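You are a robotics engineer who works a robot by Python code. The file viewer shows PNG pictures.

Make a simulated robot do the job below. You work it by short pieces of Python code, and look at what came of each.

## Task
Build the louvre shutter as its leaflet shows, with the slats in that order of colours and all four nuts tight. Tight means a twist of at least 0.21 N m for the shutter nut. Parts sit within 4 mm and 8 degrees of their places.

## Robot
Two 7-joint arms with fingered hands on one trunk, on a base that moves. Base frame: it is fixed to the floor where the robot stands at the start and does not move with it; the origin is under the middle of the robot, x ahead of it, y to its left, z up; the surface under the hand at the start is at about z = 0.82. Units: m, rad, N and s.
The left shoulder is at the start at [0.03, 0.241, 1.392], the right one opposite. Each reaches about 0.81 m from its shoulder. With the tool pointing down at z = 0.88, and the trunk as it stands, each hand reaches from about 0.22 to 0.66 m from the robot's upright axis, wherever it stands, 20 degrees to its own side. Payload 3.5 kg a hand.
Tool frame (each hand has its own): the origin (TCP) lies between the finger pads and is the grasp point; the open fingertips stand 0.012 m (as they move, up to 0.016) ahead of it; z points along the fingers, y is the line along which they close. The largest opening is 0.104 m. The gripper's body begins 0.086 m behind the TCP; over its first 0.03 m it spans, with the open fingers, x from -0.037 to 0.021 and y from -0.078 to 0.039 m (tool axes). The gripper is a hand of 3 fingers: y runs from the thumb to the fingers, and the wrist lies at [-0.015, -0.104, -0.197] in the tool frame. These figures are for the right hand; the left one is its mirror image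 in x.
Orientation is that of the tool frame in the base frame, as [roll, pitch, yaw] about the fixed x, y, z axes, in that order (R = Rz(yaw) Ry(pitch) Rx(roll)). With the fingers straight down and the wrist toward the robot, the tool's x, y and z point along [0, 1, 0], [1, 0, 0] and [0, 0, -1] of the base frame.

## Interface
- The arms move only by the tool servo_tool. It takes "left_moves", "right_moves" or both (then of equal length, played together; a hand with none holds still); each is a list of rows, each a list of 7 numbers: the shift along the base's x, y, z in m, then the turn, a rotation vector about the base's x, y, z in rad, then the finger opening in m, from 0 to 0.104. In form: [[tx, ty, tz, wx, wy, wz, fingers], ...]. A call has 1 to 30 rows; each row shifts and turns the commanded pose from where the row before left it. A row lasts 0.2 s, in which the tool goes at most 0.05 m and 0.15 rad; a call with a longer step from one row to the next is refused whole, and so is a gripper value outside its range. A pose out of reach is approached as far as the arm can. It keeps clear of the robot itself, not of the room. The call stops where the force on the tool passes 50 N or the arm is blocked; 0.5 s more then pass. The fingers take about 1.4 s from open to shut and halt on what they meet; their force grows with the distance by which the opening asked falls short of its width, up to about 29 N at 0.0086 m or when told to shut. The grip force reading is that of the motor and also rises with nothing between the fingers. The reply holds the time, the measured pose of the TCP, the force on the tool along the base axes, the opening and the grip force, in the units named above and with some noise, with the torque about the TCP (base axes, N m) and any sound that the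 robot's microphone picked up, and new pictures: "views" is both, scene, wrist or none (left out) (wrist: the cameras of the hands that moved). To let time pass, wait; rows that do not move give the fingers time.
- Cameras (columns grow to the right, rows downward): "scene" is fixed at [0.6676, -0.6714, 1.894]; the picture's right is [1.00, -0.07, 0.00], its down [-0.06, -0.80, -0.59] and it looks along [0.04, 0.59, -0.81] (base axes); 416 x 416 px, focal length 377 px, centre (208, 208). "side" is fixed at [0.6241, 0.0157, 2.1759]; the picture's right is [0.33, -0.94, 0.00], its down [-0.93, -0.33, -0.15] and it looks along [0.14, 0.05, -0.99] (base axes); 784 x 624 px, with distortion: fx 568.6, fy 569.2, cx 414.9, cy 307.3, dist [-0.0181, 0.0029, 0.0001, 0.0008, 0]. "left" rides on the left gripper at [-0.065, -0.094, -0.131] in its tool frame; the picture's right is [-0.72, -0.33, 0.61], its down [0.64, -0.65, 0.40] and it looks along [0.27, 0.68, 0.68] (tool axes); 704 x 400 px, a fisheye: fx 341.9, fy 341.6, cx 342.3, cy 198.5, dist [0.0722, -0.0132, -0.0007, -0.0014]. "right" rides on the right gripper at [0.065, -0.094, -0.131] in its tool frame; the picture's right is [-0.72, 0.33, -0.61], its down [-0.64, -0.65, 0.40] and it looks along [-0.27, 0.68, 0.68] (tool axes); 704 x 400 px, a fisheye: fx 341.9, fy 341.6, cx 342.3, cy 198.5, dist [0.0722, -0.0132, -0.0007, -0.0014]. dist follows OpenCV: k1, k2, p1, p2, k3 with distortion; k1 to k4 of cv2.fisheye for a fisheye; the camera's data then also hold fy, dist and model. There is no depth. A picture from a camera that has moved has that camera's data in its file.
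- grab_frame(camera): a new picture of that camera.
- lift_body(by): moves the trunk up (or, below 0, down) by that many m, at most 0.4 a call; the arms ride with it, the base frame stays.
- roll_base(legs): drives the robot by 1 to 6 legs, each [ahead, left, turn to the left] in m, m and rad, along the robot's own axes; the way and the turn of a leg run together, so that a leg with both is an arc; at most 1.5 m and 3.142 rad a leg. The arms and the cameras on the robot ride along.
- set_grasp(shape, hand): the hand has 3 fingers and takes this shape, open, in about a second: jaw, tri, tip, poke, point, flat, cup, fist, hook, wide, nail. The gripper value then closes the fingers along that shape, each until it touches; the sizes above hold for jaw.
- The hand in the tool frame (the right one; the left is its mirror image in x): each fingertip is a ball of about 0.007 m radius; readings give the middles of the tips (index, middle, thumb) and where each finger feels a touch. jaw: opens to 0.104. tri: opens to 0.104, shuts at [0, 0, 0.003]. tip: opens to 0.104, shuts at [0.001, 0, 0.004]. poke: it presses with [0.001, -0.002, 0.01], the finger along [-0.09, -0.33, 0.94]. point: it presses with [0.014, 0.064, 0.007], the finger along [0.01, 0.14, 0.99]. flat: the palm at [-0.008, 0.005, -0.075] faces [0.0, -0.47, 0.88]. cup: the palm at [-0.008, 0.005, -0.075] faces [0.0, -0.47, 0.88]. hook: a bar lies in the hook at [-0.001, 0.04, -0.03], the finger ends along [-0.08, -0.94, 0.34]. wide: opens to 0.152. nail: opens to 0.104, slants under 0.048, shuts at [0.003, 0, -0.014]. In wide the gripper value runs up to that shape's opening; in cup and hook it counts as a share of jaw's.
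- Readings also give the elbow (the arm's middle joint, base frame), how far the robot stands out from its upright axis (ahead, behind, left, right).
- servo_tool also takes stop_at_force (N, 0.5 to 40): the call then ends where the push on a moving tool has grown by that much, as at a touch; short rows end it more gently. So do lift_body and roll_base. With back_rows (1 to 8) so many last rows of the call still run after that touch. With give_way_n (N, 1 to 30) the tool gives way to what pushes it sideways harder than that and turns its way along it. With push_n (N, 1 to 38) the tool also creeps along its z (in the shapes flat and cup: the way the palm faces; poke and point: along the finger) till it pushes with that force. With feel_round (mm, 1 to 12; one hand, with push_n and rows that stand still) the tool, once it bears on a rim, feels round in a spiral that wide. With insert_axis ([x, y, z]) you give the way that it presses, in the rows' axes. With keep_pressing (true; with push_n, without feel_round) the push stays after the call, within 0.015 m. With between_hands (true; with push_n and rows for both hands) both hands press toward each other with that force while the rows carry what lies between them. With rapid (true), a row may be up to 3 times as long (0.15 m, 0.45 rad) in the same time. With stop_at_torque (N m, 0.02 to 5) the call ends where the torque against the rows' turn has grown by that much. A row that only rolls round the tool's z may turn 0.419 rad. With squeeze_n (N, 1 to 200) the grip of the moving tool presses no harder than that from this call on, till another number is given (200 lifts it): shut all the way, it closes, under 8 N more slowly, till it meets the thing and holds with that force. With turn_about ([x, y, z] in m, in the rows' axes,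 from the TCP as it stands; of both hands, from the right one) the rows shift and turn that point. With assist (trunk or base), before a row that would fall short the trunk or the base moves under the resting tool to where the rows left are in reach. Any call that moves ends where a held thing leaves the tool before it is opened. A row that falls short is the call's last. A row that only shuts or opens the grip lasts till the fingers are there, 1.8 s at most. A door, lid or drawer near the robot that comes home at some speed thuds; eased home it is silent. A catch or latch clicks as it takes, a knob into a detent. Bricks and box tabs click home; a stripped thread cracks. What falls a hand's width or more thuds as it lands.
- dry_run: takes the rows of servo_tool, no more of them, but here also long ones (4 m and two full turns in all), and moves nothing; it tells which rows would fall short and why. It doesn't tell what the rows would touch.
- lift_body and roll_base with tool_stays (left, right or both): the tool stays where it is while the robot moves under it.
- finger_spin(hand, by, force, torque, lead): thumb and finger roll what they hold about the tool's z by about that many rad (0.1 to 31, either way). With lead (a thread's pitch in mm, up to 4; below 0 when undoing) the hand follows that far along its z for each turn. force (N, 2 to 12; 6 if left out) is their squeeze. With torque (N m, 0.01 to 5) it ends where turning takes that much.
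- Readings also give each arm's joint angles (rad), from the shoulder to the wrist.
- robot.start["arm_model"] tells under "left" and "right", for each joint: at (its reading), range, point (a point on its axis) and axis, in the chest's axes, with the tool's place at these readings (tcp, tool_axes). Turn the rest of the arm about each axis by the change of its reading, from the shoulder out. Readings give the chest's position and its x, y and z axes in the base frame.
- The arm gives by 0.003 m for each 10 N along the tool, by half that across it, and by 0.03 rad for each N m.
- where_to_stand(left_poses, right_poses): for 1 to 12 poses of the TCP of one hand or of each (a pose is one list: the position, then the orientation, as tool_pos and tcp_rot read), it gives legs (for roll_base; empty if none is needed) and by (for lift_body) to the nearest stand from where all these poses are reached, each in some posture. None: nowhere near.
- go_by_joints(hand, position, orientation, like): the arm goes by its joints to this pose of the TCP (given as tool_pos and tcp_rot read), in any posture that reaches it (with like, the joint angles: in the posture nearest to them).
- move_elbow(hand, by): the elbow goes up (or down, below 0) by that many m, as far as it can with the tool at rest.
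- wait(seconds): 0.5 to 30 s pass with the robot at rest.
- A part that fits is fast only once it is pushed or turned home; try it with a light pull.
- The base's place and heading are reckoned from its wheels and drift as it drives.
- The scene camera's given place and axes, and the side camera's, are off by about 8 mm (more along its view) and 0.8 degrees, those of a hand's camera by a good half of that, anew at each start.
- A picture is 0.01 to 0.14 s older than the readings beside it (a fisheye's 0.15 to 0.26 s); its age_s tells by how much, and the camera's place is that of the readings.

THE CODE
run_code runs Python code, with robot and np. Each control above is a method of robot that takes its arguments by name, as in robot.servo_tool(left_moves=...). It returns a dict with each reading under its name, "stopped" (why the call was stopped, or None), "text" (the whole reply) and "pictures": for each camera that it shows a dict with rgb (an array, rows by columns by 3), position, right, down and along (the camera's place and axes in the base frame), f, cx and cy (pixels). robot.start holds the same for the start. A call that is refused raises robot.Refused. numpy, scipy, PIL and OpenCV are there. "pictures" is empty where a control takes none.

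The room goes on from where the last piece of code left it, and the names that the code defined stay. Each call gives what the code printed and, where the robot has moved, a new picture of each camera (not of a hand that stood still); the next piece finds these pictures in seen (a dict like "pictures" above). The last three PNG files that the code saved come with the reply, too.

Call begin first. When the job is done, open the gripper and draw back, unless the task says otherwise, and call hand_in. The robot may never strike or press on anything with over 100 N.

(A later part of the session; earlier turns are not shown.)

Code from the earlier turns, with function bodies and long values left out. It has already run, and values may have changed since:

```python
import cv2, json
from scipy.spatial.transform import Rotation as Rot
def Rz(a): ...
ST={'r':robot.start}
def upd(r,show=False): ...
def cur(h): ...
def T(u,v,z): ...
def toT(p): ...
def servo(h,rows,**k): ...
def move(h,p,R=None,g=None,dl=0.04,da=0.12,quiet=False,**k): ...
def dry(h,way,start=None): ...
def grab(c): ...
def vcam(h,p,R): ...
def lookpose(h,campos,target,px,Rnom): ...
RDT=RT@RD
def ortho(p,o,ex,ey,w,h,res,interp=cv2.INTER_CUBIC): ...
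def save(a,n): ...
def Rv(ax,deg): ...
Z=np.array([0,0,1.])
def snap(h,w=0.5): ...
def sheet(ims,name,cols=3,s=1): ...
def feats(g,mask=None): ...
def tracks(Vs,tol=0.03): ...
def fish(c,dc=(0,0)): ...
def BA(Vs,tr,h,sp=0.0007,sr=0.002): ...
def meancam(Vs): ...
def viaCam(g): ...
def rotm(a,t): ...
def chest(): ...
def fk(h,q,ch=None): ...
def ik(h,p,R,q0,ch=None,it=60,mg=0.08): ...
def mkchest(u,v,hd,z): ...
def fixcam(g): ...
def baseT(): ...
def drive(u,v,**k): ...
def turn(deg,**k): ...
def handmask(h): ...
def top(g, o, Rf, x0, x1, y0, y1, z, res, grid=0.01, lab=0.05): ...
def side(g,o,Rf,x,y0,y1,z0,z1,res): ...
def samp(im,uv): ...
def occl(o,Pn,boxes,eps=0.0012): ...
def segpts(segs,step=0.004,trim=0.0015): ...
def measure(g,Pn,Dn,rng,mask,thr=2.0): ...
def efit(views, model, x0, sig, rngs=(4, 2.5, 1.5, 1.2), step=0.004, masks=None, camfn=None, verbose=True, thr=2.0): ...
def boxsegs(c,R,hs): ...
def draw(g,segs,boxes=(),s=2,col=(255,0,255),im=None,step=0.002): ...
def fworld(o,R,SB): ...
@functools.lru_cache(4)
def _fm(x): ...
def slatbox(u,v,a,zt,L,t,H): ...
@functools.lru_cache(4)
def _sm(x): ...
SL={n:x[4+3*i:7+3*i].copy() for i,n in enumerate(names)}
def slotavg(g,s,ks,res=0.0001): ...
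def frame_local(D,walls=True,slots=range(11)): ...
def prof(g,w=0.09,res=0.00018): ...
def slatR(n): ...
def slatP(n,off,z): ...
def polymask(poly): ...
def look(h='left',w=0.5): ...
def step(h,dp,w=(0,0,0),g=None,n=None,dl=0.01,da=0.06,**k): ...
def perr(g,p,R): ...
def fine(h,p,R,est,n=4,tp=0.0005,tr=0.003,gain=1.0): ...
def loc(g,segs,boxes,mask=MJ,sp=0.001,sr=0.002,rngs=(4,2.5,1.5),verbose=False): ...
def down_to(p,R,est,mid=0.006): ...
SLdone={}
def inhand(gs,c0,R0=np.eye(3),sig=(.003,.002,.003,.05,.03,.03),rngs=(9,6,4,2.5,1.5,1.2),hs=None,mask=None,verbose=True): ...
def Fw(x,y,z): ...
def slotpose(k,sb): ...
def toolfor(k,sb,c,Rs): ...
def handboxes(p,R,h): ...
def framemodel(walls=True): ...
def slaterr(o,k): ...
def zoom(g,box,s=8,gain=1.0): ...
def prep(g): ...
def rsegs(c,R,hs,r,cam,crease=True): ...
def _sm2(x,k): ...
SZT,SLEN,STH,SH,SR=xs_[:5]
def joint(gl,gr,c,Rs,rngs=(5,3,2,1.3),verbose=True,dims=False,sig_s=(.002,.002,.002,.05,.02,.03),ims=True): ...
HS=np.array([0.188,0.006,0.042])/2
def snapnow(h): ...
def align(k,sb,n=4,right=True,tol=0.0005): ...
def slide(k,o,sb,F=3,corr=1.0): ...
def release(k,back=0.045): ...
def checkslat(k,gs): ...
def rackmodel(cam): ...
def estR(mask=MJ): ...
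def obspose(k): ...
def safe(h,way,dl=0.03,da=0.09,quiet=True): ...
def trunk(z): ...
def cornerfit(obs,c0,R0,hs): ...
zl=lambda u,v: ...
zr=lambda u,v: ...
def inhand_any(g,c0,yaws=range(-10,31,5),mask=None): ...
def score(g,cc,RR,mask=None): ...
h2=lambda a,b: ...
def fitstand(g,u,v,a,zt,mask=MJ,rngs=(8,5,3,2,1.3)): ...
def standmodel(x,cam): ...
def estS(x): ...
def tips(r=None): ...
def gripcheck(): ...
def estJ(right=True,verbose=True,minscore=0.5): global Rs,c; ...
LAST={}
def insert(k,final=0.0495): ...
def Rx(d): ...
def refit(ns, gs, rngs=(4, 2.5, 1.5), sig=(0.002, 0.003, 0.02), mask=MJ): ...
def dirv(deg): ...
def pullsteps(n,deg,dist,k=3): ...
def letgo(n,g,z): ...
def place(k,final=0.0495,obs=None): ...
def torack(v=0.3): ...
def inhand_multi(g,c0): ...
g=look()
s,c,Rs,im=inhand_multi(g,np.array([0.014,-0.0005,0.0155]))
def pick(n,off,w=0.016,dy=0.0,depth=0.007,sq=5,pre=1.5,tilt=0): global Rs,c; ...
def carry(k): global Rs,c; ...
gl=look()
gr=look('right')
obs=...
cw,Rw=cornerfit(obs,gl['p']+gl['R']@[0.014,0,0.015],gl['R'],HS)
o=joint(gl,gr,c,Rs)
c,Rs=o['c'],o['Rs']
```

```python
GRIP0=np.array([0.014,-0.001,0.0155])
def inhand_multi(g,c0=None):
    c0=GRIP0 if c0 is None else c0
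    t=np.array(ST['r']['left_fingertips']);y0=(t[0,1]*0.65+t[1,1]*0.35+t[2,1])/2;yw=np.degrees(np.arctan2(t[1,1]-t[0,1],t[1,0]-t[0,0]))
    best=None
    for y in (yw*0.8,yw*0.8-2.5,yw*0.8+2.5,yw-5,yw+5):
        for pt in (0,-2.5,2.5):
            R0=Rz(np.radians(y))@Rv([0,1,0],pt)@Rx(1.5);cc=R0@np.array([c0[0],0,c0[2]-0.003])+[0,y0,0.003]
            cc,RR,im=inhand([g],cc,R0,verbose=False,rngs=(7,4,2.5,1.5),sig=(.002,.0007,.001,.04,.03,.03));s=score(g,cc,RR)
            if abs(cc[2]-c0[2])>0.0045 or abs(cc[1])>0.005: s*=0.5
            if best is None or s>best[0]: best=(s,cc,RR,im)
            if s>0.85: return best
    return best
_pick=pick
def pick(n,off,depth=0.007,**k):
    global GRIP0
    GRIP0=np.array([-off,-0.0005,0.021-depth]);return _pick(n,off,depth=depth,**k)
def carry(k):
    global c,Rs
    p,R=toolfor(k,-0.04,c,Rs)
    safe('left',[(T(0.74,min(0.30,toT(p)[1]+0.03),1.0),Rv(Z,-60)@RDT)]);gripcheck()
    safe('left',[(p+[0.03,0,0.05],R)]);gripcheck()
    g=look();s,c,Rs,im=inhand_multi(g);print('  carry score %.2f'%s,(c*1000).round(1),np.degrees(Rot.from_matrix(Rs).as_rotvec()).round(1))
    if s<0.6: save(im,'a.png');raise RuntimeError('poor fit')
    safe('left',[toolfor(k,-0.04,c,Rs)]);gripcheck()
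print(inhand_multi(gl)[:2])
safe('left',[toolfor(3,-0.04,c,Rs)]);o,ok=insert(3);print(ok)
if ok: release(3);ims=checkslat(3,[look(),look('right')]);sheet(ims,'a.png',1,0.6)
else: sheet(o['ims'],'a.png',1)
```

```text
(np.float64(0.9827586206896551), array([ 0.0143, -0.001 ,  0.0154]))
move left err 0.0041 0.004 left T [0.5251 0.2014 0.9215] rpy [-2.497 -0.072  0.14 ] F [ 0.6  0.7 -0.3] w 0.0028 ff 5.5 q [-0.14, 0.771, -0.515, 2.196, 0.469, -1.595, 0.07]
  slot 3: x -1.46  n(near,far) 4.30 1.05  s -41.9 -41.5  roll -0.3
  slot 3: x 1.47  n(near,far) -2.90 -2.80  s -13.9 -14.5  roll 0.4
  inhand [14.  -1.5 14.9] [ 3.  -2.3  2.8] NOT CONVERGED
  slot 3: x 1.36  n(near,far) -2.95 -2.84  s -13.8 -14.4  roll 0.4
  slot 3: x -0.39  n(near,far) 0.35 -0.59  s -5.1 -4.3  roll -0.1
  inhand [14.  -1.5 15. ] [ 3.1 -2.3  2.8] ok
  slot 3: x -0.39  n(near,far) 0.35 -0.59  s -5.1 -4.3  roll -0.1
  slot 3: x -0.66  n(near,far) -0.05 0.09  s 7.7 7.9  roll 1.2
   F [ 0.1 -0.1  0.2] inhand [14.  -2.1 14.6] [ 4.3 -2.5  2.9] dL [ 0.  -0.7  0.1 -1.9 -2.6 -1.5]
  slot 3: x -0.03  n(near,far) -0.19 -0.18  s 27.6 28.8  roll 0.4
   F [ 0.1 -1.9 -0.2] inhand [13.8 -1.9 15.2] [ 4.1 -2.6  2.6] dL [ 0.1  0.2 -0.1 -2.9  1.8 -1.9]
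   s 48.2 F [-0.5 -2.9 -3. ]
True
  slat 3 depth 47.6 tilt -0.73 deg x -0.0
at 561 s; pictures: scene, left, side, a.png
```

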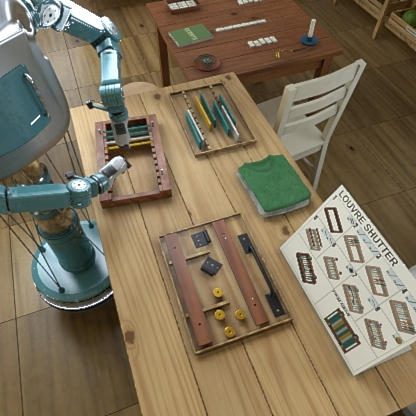

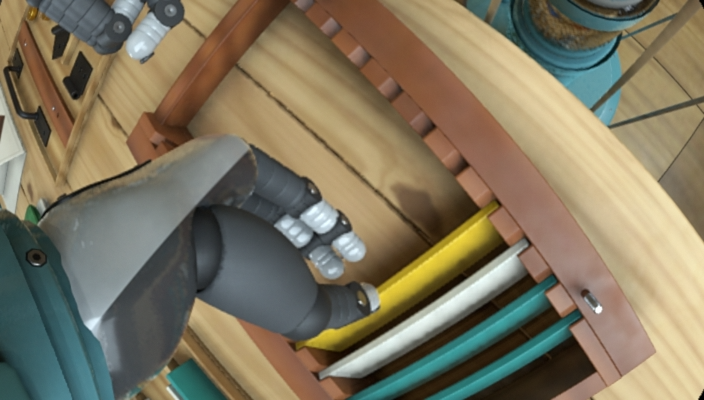

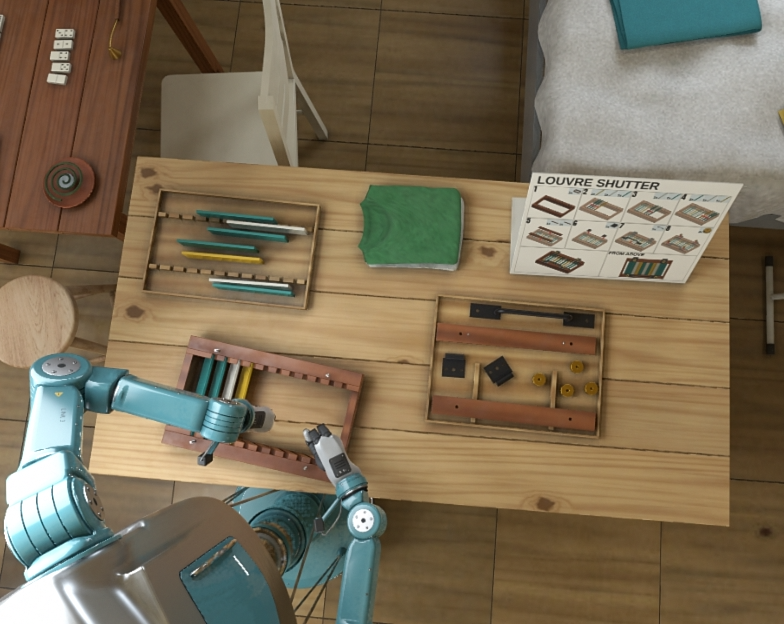

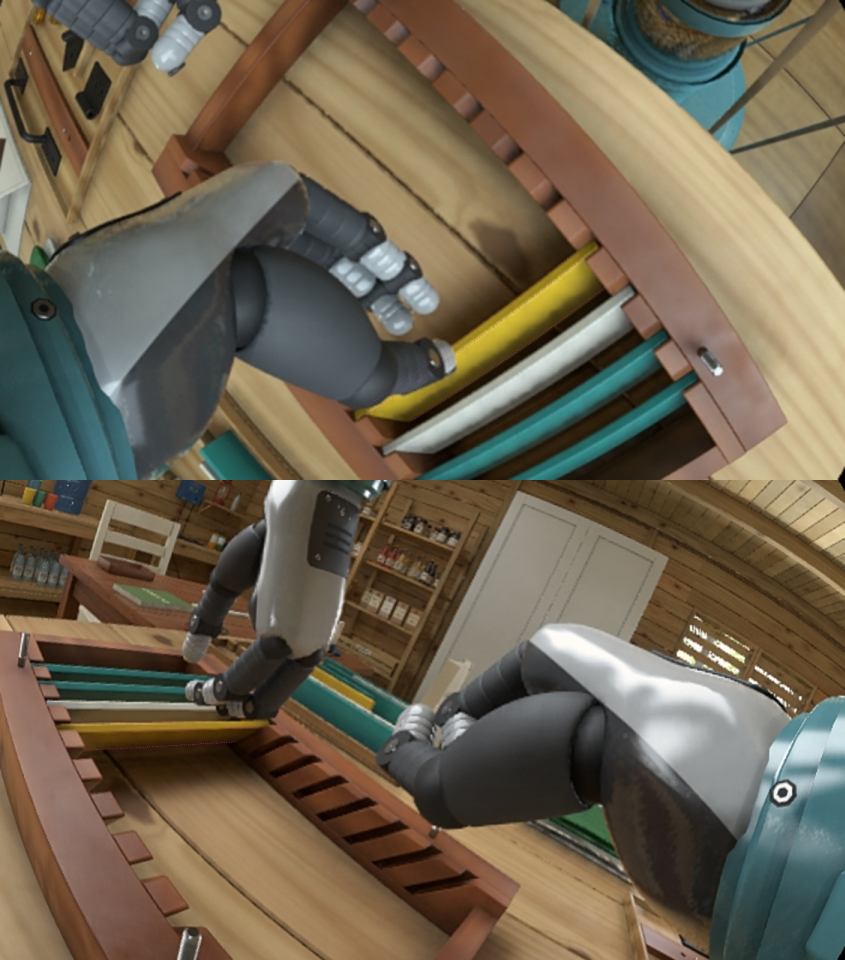

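```python
def pull(n,off,dist,deg,tilt=0,depth=0.003,dy=0.0):
    if ST['r']['left_shape']!='tip': upd(robot.set_grasp(shape='tip',hand='left'))
    servo('left',[[0,0,0,0,0,0,0.014]]);upd(robot.wait(seconds=0.5))
    R=slatR(n)@Rx(tilt);p=slatP(n,off,SZT-depth)+slatR(n)[:,1]*dy
    safe('left',[(p+[0,0,0.065],R),(p+[0,0,0.03],R)])
    g=fine('left',p+[0,0,0.018],R,estR,n=2,tp=0.0007,tr=0.008)
    g=down_to(p,R,estR);dp,w=perr(g,p,R)
    if np.linalg.norm(dp)>0.0009: step('left',dp*0.7,n=1);g=estR();print((toT(perr(g,p,R)[0])*1000).round(2))
    r=servo('left',[[0,0,0,0,0,0,0.010],[0,0,0,0,0,0,0.0],[0,0,0,0,0,0,0.0]],squeeze_n=2.5);r=upd(robot.wait(seconds=0.5));print(r['left_finger_force'],r.get('left_touch'))
    step('left',[0,0,0.001],n=1)
    g=pullsteps(n,deg,dist,k=max(1,int(abs(dist)/0.03)));return letgo(n,g,SZT-depth)
torack(0.38)
for n,off in (('B',0.08),):
    print(dry('left',[(slatP(n,off,0.93),slatR(n)),(slatP(n,off,0.864),slatR(n)),(slatP(n,off+0.055,0.864),slatR(n))]))
```

```text
left hand would fall short: row 7, 8, 9, 10, 11, 12 (row 7: the arm is stretched; short by 0.013 m and 0.0 rad; the last pose is in reach with the trunk moved by -0.15 m; with assist the robot looks for a place from which the rows are in reach)
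left fingertips at the last pose, as now bent (base frame): [[0.86, 0.693, 0.86], [0.856, 0.71, 0.86], [0.83, 0.693, 0.861]]
at 568 s; pictures: scene, left, side
```

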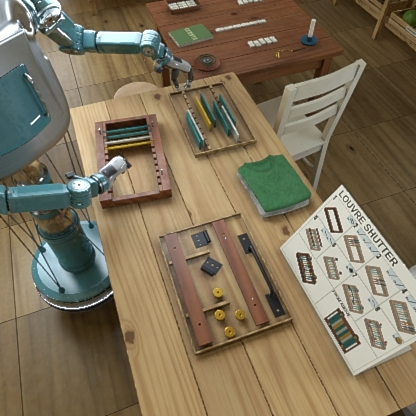

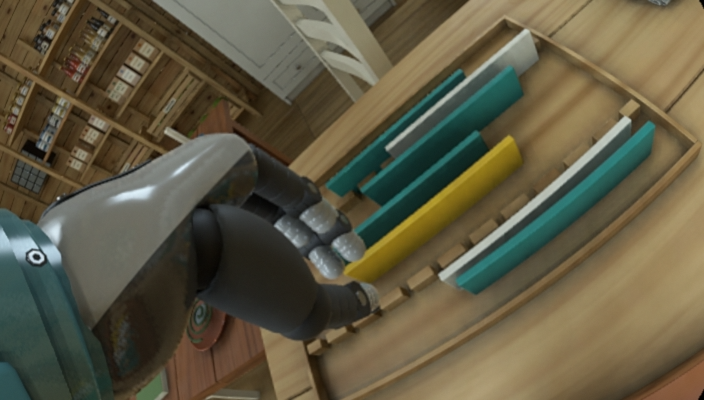

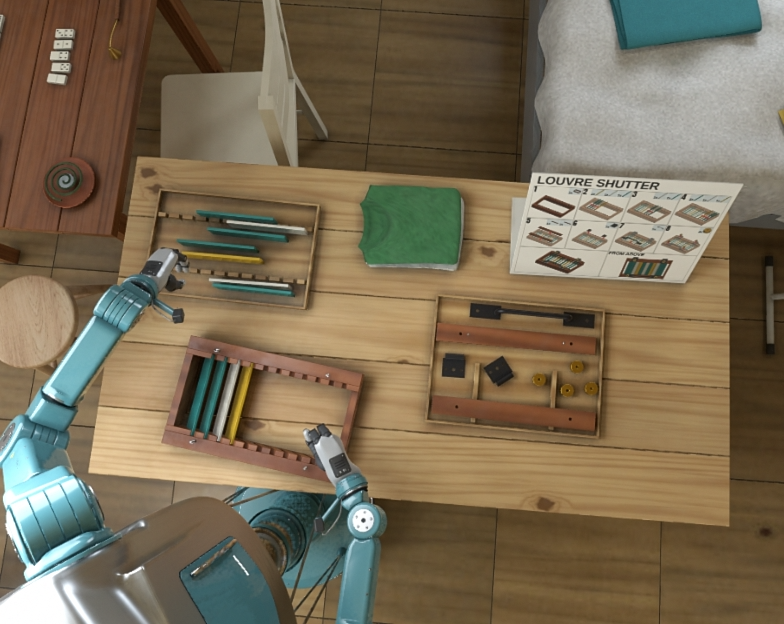

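```python
def trunkdown(z=1.29):
    dz=ST['r']['chest position'][2]-z
    p,R=cur('right');safe('right',[(p+[0,0,dz+0.01],R)])
    p,R=cur('left');safe('left',[(np.r_[p[:2],0.955+dz],R)]);trunk(z)
safe('left',[(T(0.88,0.38,0.97),RDT)]);trunkdown()
g=look();refit(['B','D'],[g])
ims=pull('B',0.082,0.05,-4);save(ims[0],'a.png')
```

```text
chest [0.1377, 0.2411, 1.2898]
efit n 897 med px 0.13 inl 0.94
   B [989.9 320.2] -2.39 moved [0.  0.3]
   D [948.6 288.2] -2.9 moved [0.1 0. ]
  fine 0 [  2.22  -0.24 -11.09] [-6.4  0.5 -3.7] dx [ 0.1 -0.8  1.   3.7  1.8  1.1]
  fine 1 [ 0.76 -0.34  1.07] [ 1.4 -1.9 -3.3] dx [-0.6  0.3  0.4  2.6  1.1  2.1]
  fine 2 [-0.56  0.17 -0.16] [ 2.8 -2.3  5.9] dx [-0.2 -0.1  0.6  2.6  1.8  1.5]
  at mid [ 1.59  0.36 -7.26] [ 6.2  4.9 -3.3]
  at end [-0.44 -0.53  0.19] [-5.  -1.6  5.7]
2.6 [[-0.0006, 0.0033, 0.0043], None, [-0.0002, -0.003, 0.0028]]
efit n 418 med px 0.29 inl 0.82
   B [993.8 371.4] -2.49 moved [0.4 1.4]
   z 0.8643 [[-0.0014, 0.0041, 0.0044], None, [-0.0003, -0.0031, 0.0024]]
efit n 549 med px 0.21 inl 0.85
   B [992.1 371.2] -2.53 moved [-1.7 -0.2]
at 597 s; pictures: scene, right, left, side, a.png
```

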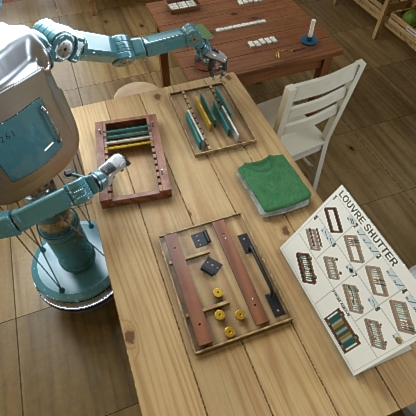

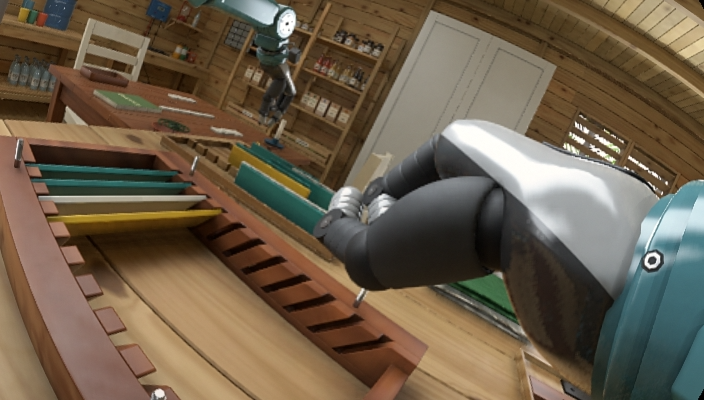

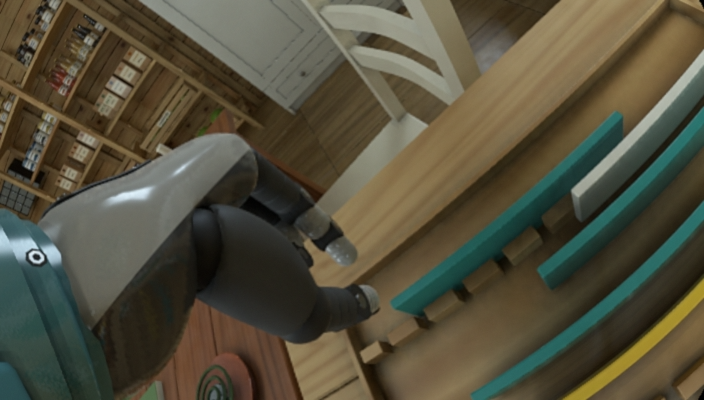

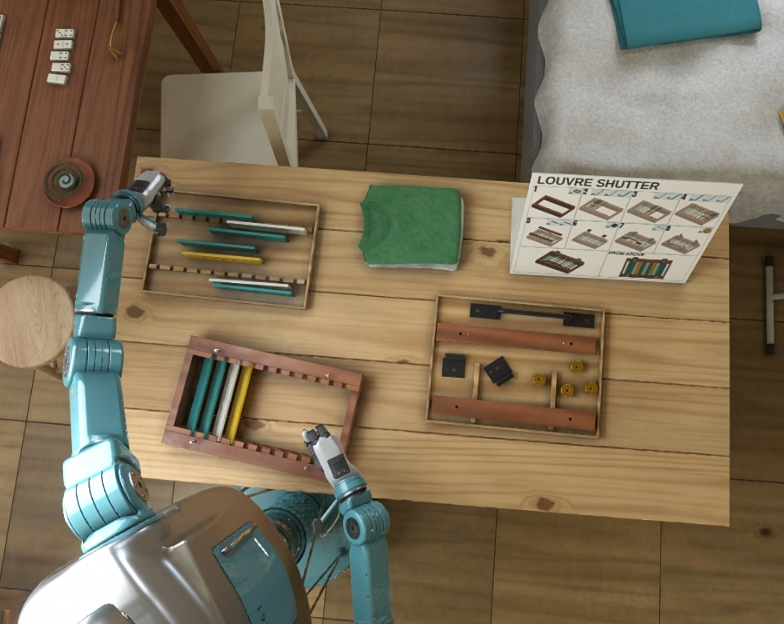

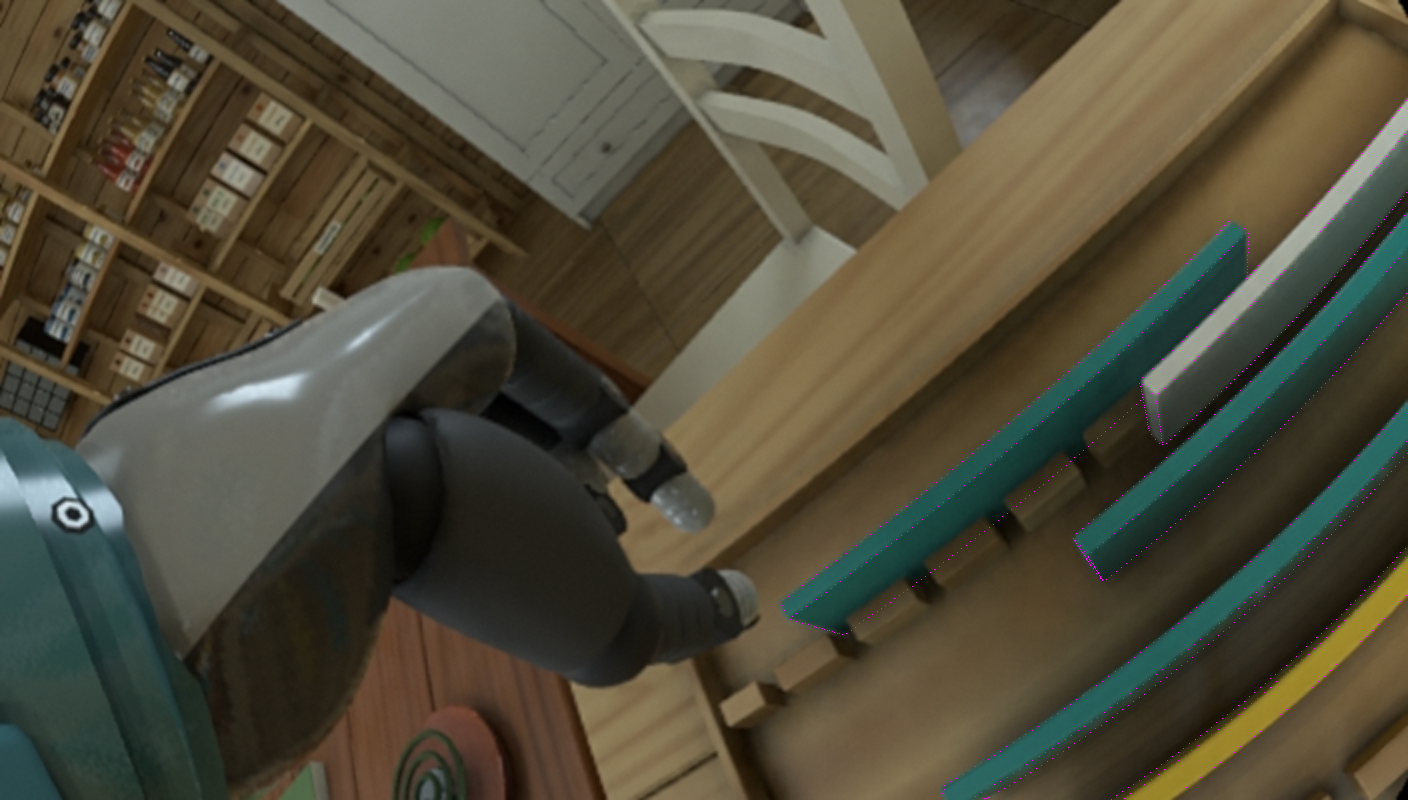

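```python
ims=pull('D',0.083,0.095,-2.9,depth=0.002);save(ims[0],'a.png')
```

```text
fine 0 [ -1.3   -0.95 -13.17] [-2.8 -3.   4.7] dx [ 0.2 -0.3 -0.1  1.9  1.2  2.4]
  fine 1 [ 0.19  0.6  -1.03] [ 6.2 -5.4 -3.9] dx [-0.5 -0.9 -0.3  1.1  2.2  1. ]
  fine 2 [0.95 0.27 0.98] [ 0.7  5.5 -4.1] dx [-0.6 -0.6 -0.6  0.7  1.   2. ]
  at mid [ 0.21  0.27 -5.97] [-1.2 -1.6  5. ]
  at end [ 0.27  0.19 -0.85] [-1.1 -1.7  4.9]
[ 1.29 -0.22 -0.78]
2.4 [[-0.0008, 0.0027, 0.0037], None, [-0.0007, -0.0036, 0.0032]]
efit n 590 med px 0.23 inl 0.91
   D [948.6 324.7] -3.83 moved [-1.6  4.8]
   z 0.868 [[-0.0003, 0.0028, 0.0036], None, [-0.0001, -0.0044, 0.0029]]
efit n 604 med px 0.24 inl 0.90
   D [950.  356.8] -3.89 moved [-0.2  0.5]
   z 0.8668 [[-0.0007, 0.0027, 0.0046], None, [0.0002, -0.0041, 0.0031]]
efit n 570 med px 0.27 inl 0.89
   D [952.3 388. ] -3.88 moved [ 0.7 -0.4]
   z 0.8687 [[-0.0012, 0.0027, 0.0042], None, [-0.0002, -0.0038, 0.0027]]
efit n 748 med px 0.18 inl 0.88
   D [951.3 382. ] -3.51 moved [-1. -6.]
at 624 s; pictures: scene, left, side, a.png
```

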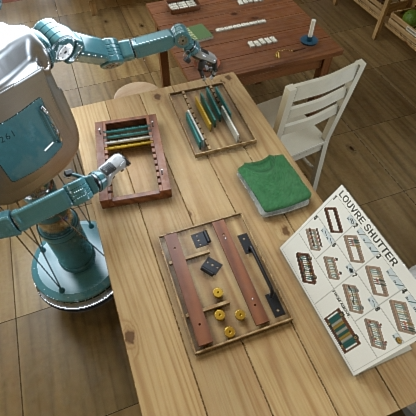

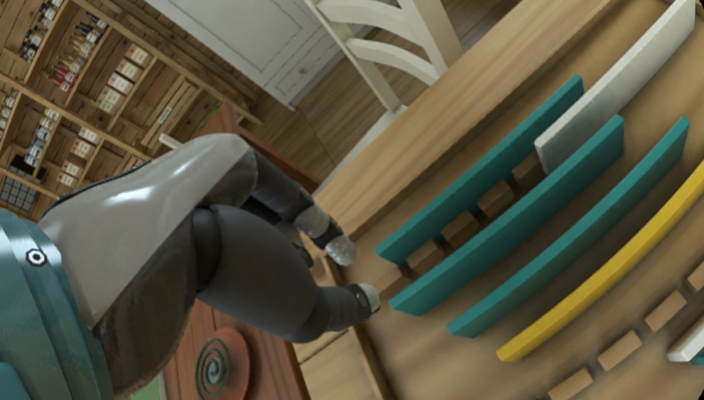

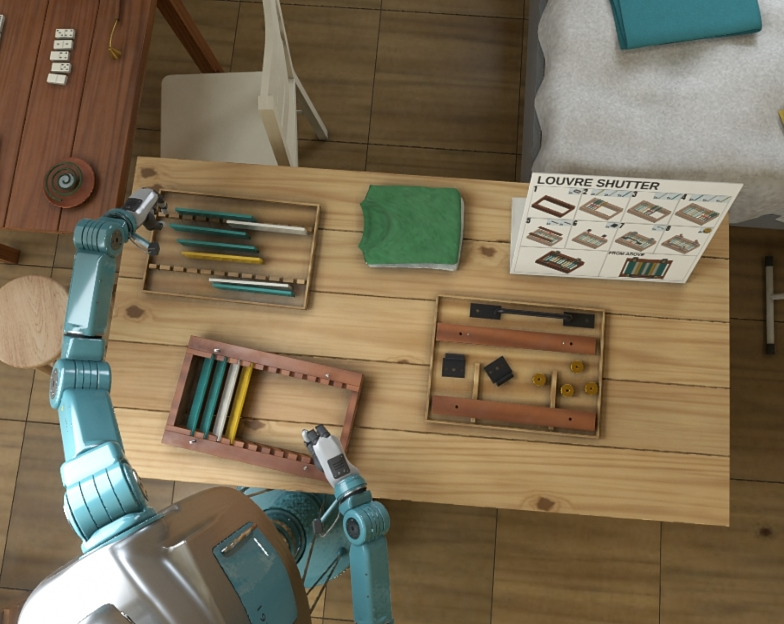

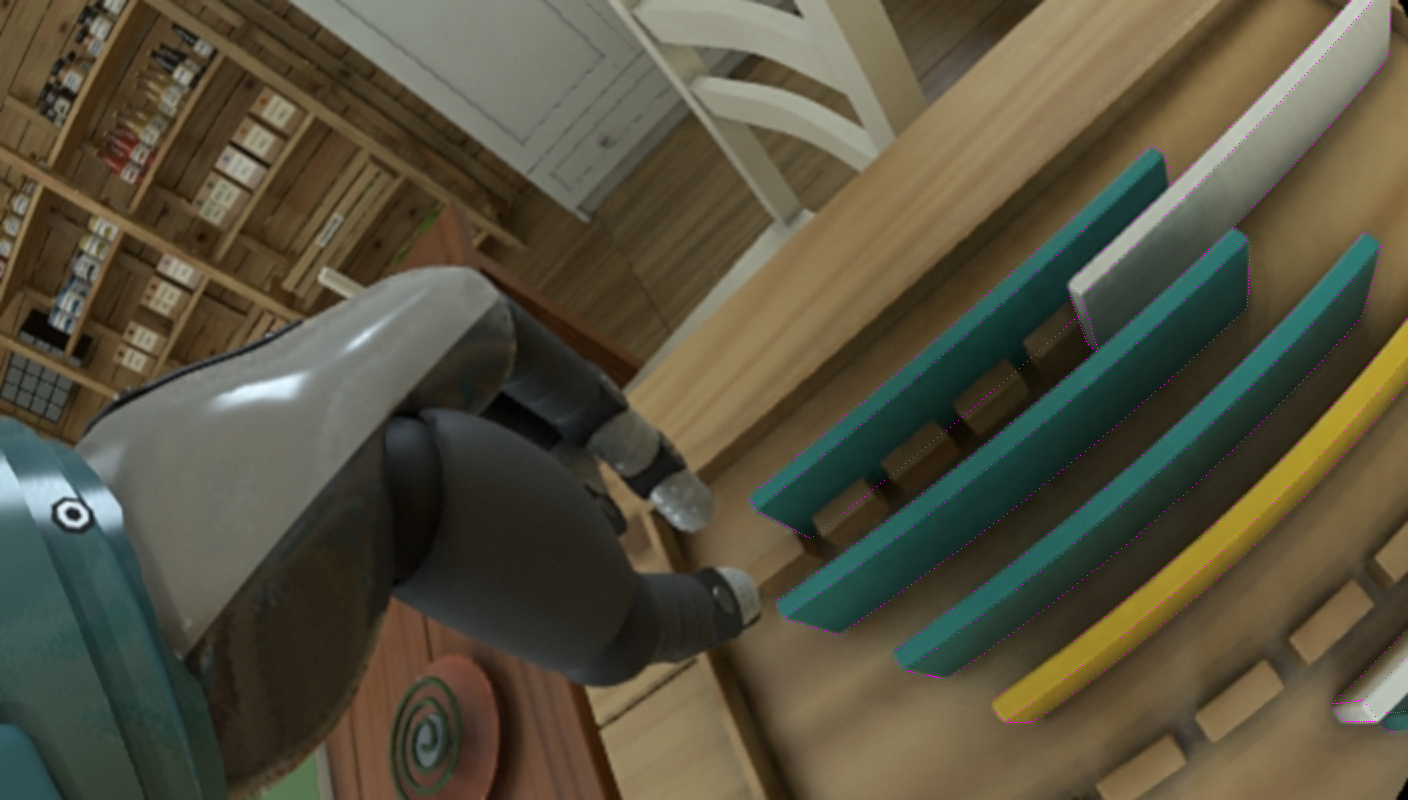

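```python
upd(robot.set_grasp(shape='jaw',hand='left'))
g,im=pick('B',0.0);save(im,'b.png')
def trunkup():
    p,R=cur('left');safe('left',[(T(0.90,toT(p)[1],0.955),R)]);trunk(1.39)
trunkup();step('left',[0,0,-0.06],dl=0.02);place(4)
```

```text
fine 0 [-0.42 -0.57 -5.92] [-6.9 -1.7 -1.5] dx [ 0.9 -0.4 -0.4  2.9  1.2  2.7]
  fine 1 [ 0.45 -0.84  0.89] [ 1.5 -4.9 -1.4] dx [-0.3 -0.2  0.2  3.  -0.2  1.8]
  fine 2 [-0.16  0.29  0.02] [ 5.   3.  -1.2] dx [-1.1  0.   0.1  1.7  0.9  2.5]
  at mid [ 0.74  0.42 -5.7 ] [ 4.6  2.7 -1.4]
  at end [-0.23 -1.55  0.43] [-5.4 -2.5  7.5]
  grip ff 5.1 tips [[-5.7, 7.0], [10.9, 7.1], [0.2, -10.9]] yaw~0.3
  picked score 0.95 [-0.5 -1.  13.9] [-1.4 -0.7 -0.9] ff 5.0 tips [[-5.7, 7.0], [10.9, 7.1], [0.2, -10.9]] yaw~0.3
chest [0.1266, 0.25, 1.3909]
  carry score 0.95 [-0.5 -0.9 14. ] [ 2.2  1.3 -2.2]
  slot 4: x 2.77  n(near,far) 1.25 2.12  s -40.6 -40.1  roll 0.4
  slot 4: x -1.15  n(near,far) -2.11 0.32  s -11.5 -13.7  roll 0.6
  inhand [-0.9  0.  15.7] [ 2.8  1.8 -0.8] NOT CONVERGED
  slot 4: x -1.06  n(near,far) -0.36 -1.09  s -9.8 -15.5  roll 0.3
  slot 4: x -0.08  n(near,far) 0.04 1.00  s -5.5 -6.6  roll -0.5
  slot 4: x 0.76  n(near,far) 1.22 0.39  s -5.5 -6.4  roll 0.1
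  slot 4: x -0.65  n(near,far) 0.00 -3.01  s -5.4 -6.9  roll 1.1
  slot 4: x 0.16  n(near,far) 1.33 -0.59  s -5.5 -5.4  roll 0.2
  slot 4: x -0.97  n(near,far) 1.59 -0.14  s -6.0 -2.6  roll 1.7
  inhand [-2.2  1.7 18.4] [ 4.9  2.4 -3.6] NOT CONVERGED
  slot 4: x -0.97  n(near,far) 1.59 -0.14  s -6.0 -2.6  roll 1.7
Traceback (most recent call last):
  File "code73", line 6, in <module>
    trunkup();step('left',[0,0,-0.06],dl=0.02);place(4)
                                               ~~~~~^^^
  File "code65", line 5, in place
    carry(k);o,ok=insert(k,final);print('inserted',ok)
                  ~~~~~~^^^^^^^^^
  File "code60", line 6, in insert
    if np.abs(e[:,1]).max()>0.001 or abs(e[:,0].mean())>0.0008: raise RuntimeError('not aligned')
                                                                ^^^^^^^^^^^^^^^^^^^^^^^^^^^^^^^^^
RuntimeError: not aligned
at 661 s; pictures: scene, right, left, side, b.png
```

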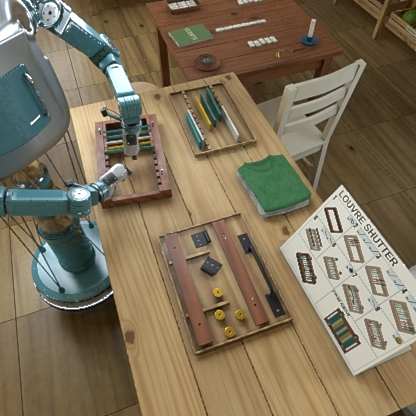

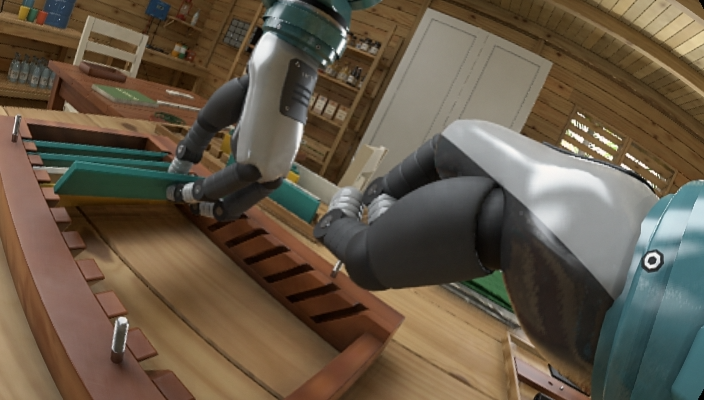

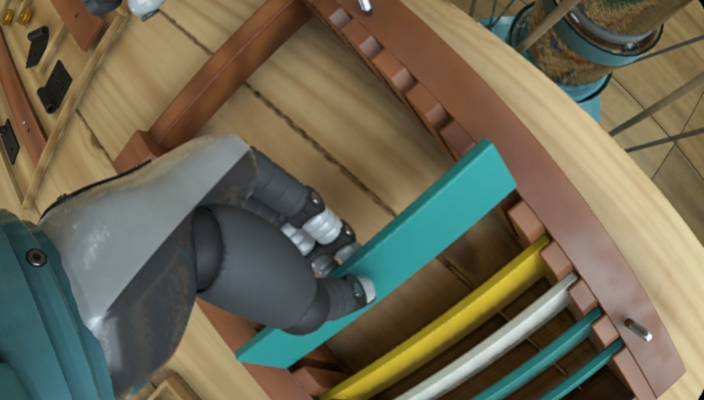

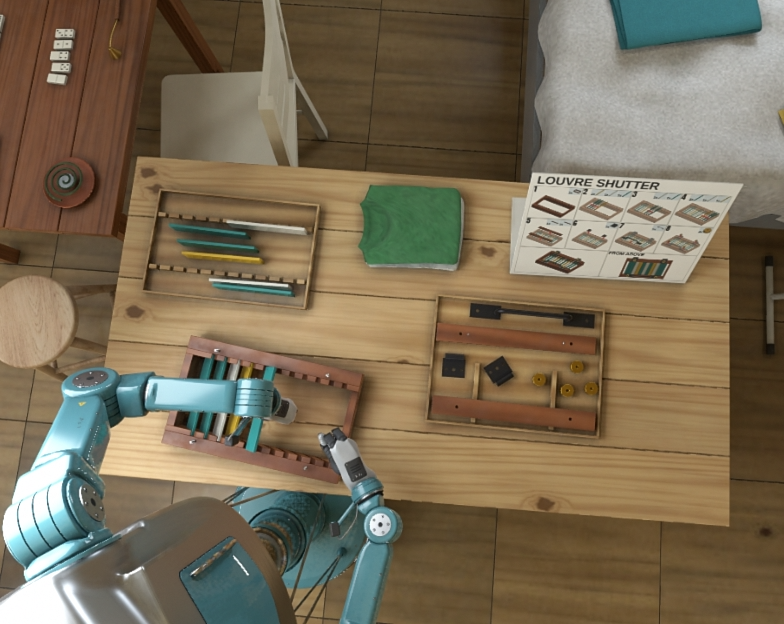

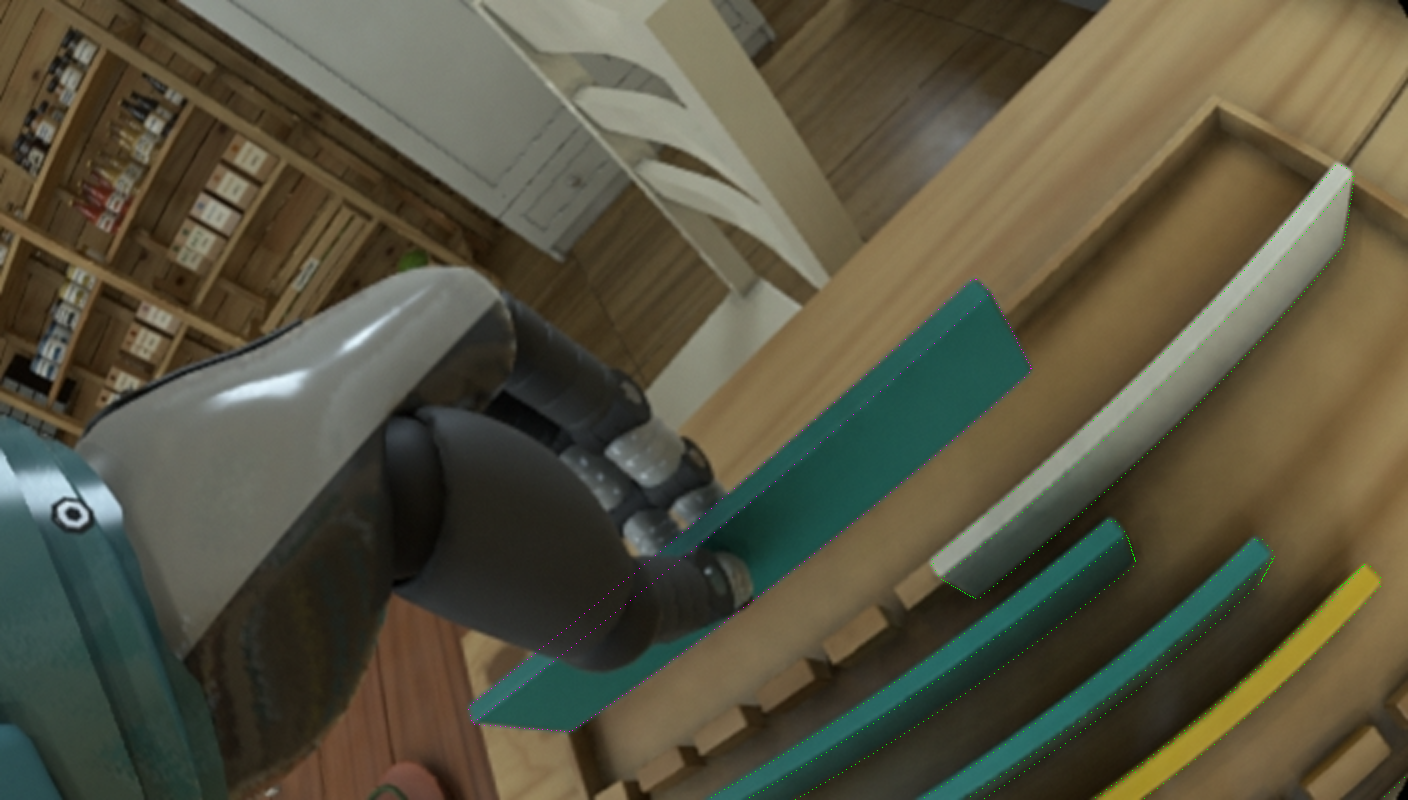

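```python
o=LAST['o'];print(o['score'],tips(),ST['r']['left_touch'])
gl=look();gr=look('right');s,c1,R1,im=inhand_multi(gl);print(s,c1*1000,np.degrees(Rot.from_matrix(R1).as_rotvec()))
o2=joint(gl,gr,c1,R1,rngs=(3,2,1.3));slaterr(o2,4);print(score(gl,o2['c'],o2['Rs']))
sheet([cv2.resize(x['ims'][1][250:500,60:560],None,fx=3,fy=3,interpolation=cv2.INTER_NEAREST) for x in (o,o2)],'a.png',1)
```

```text
0.8333333333333334 ff 4.7 tips [[-5.7, 7.8], [10.7, 7.8], [0.5, -9.9]] yaw~0.0 [[-0.0066, 0.003, 0.0038], [0.0113, 0.0022, 0.0039], [0.0001, -0.0054, 0.0033]]
1.0 [-0.9052 -0.7005 14.5384] [ 3.1892  0.0255 -1.6691]
efit n 1271 med px 0.20 inl 0.85
  inhand c [-1.44  0.26 16.1 ] rot [ 4.41  0.72 -2.17] sd [0.07 0.07 0.11 1.41 1.5  0.97] dL [ 0.1  0.1  0.2 -0.5 -0.3 -1.1] dR [ 0.8 -0.7 -1.1 -0.3  2.7 -2. ] 
  slot 4: x -0.64  n(near,far) -2.07 0.64  s -10.6 -2.1  roll 1.2
0.9320987654320988
at 662 s; pictures: scene, side, a.png
```

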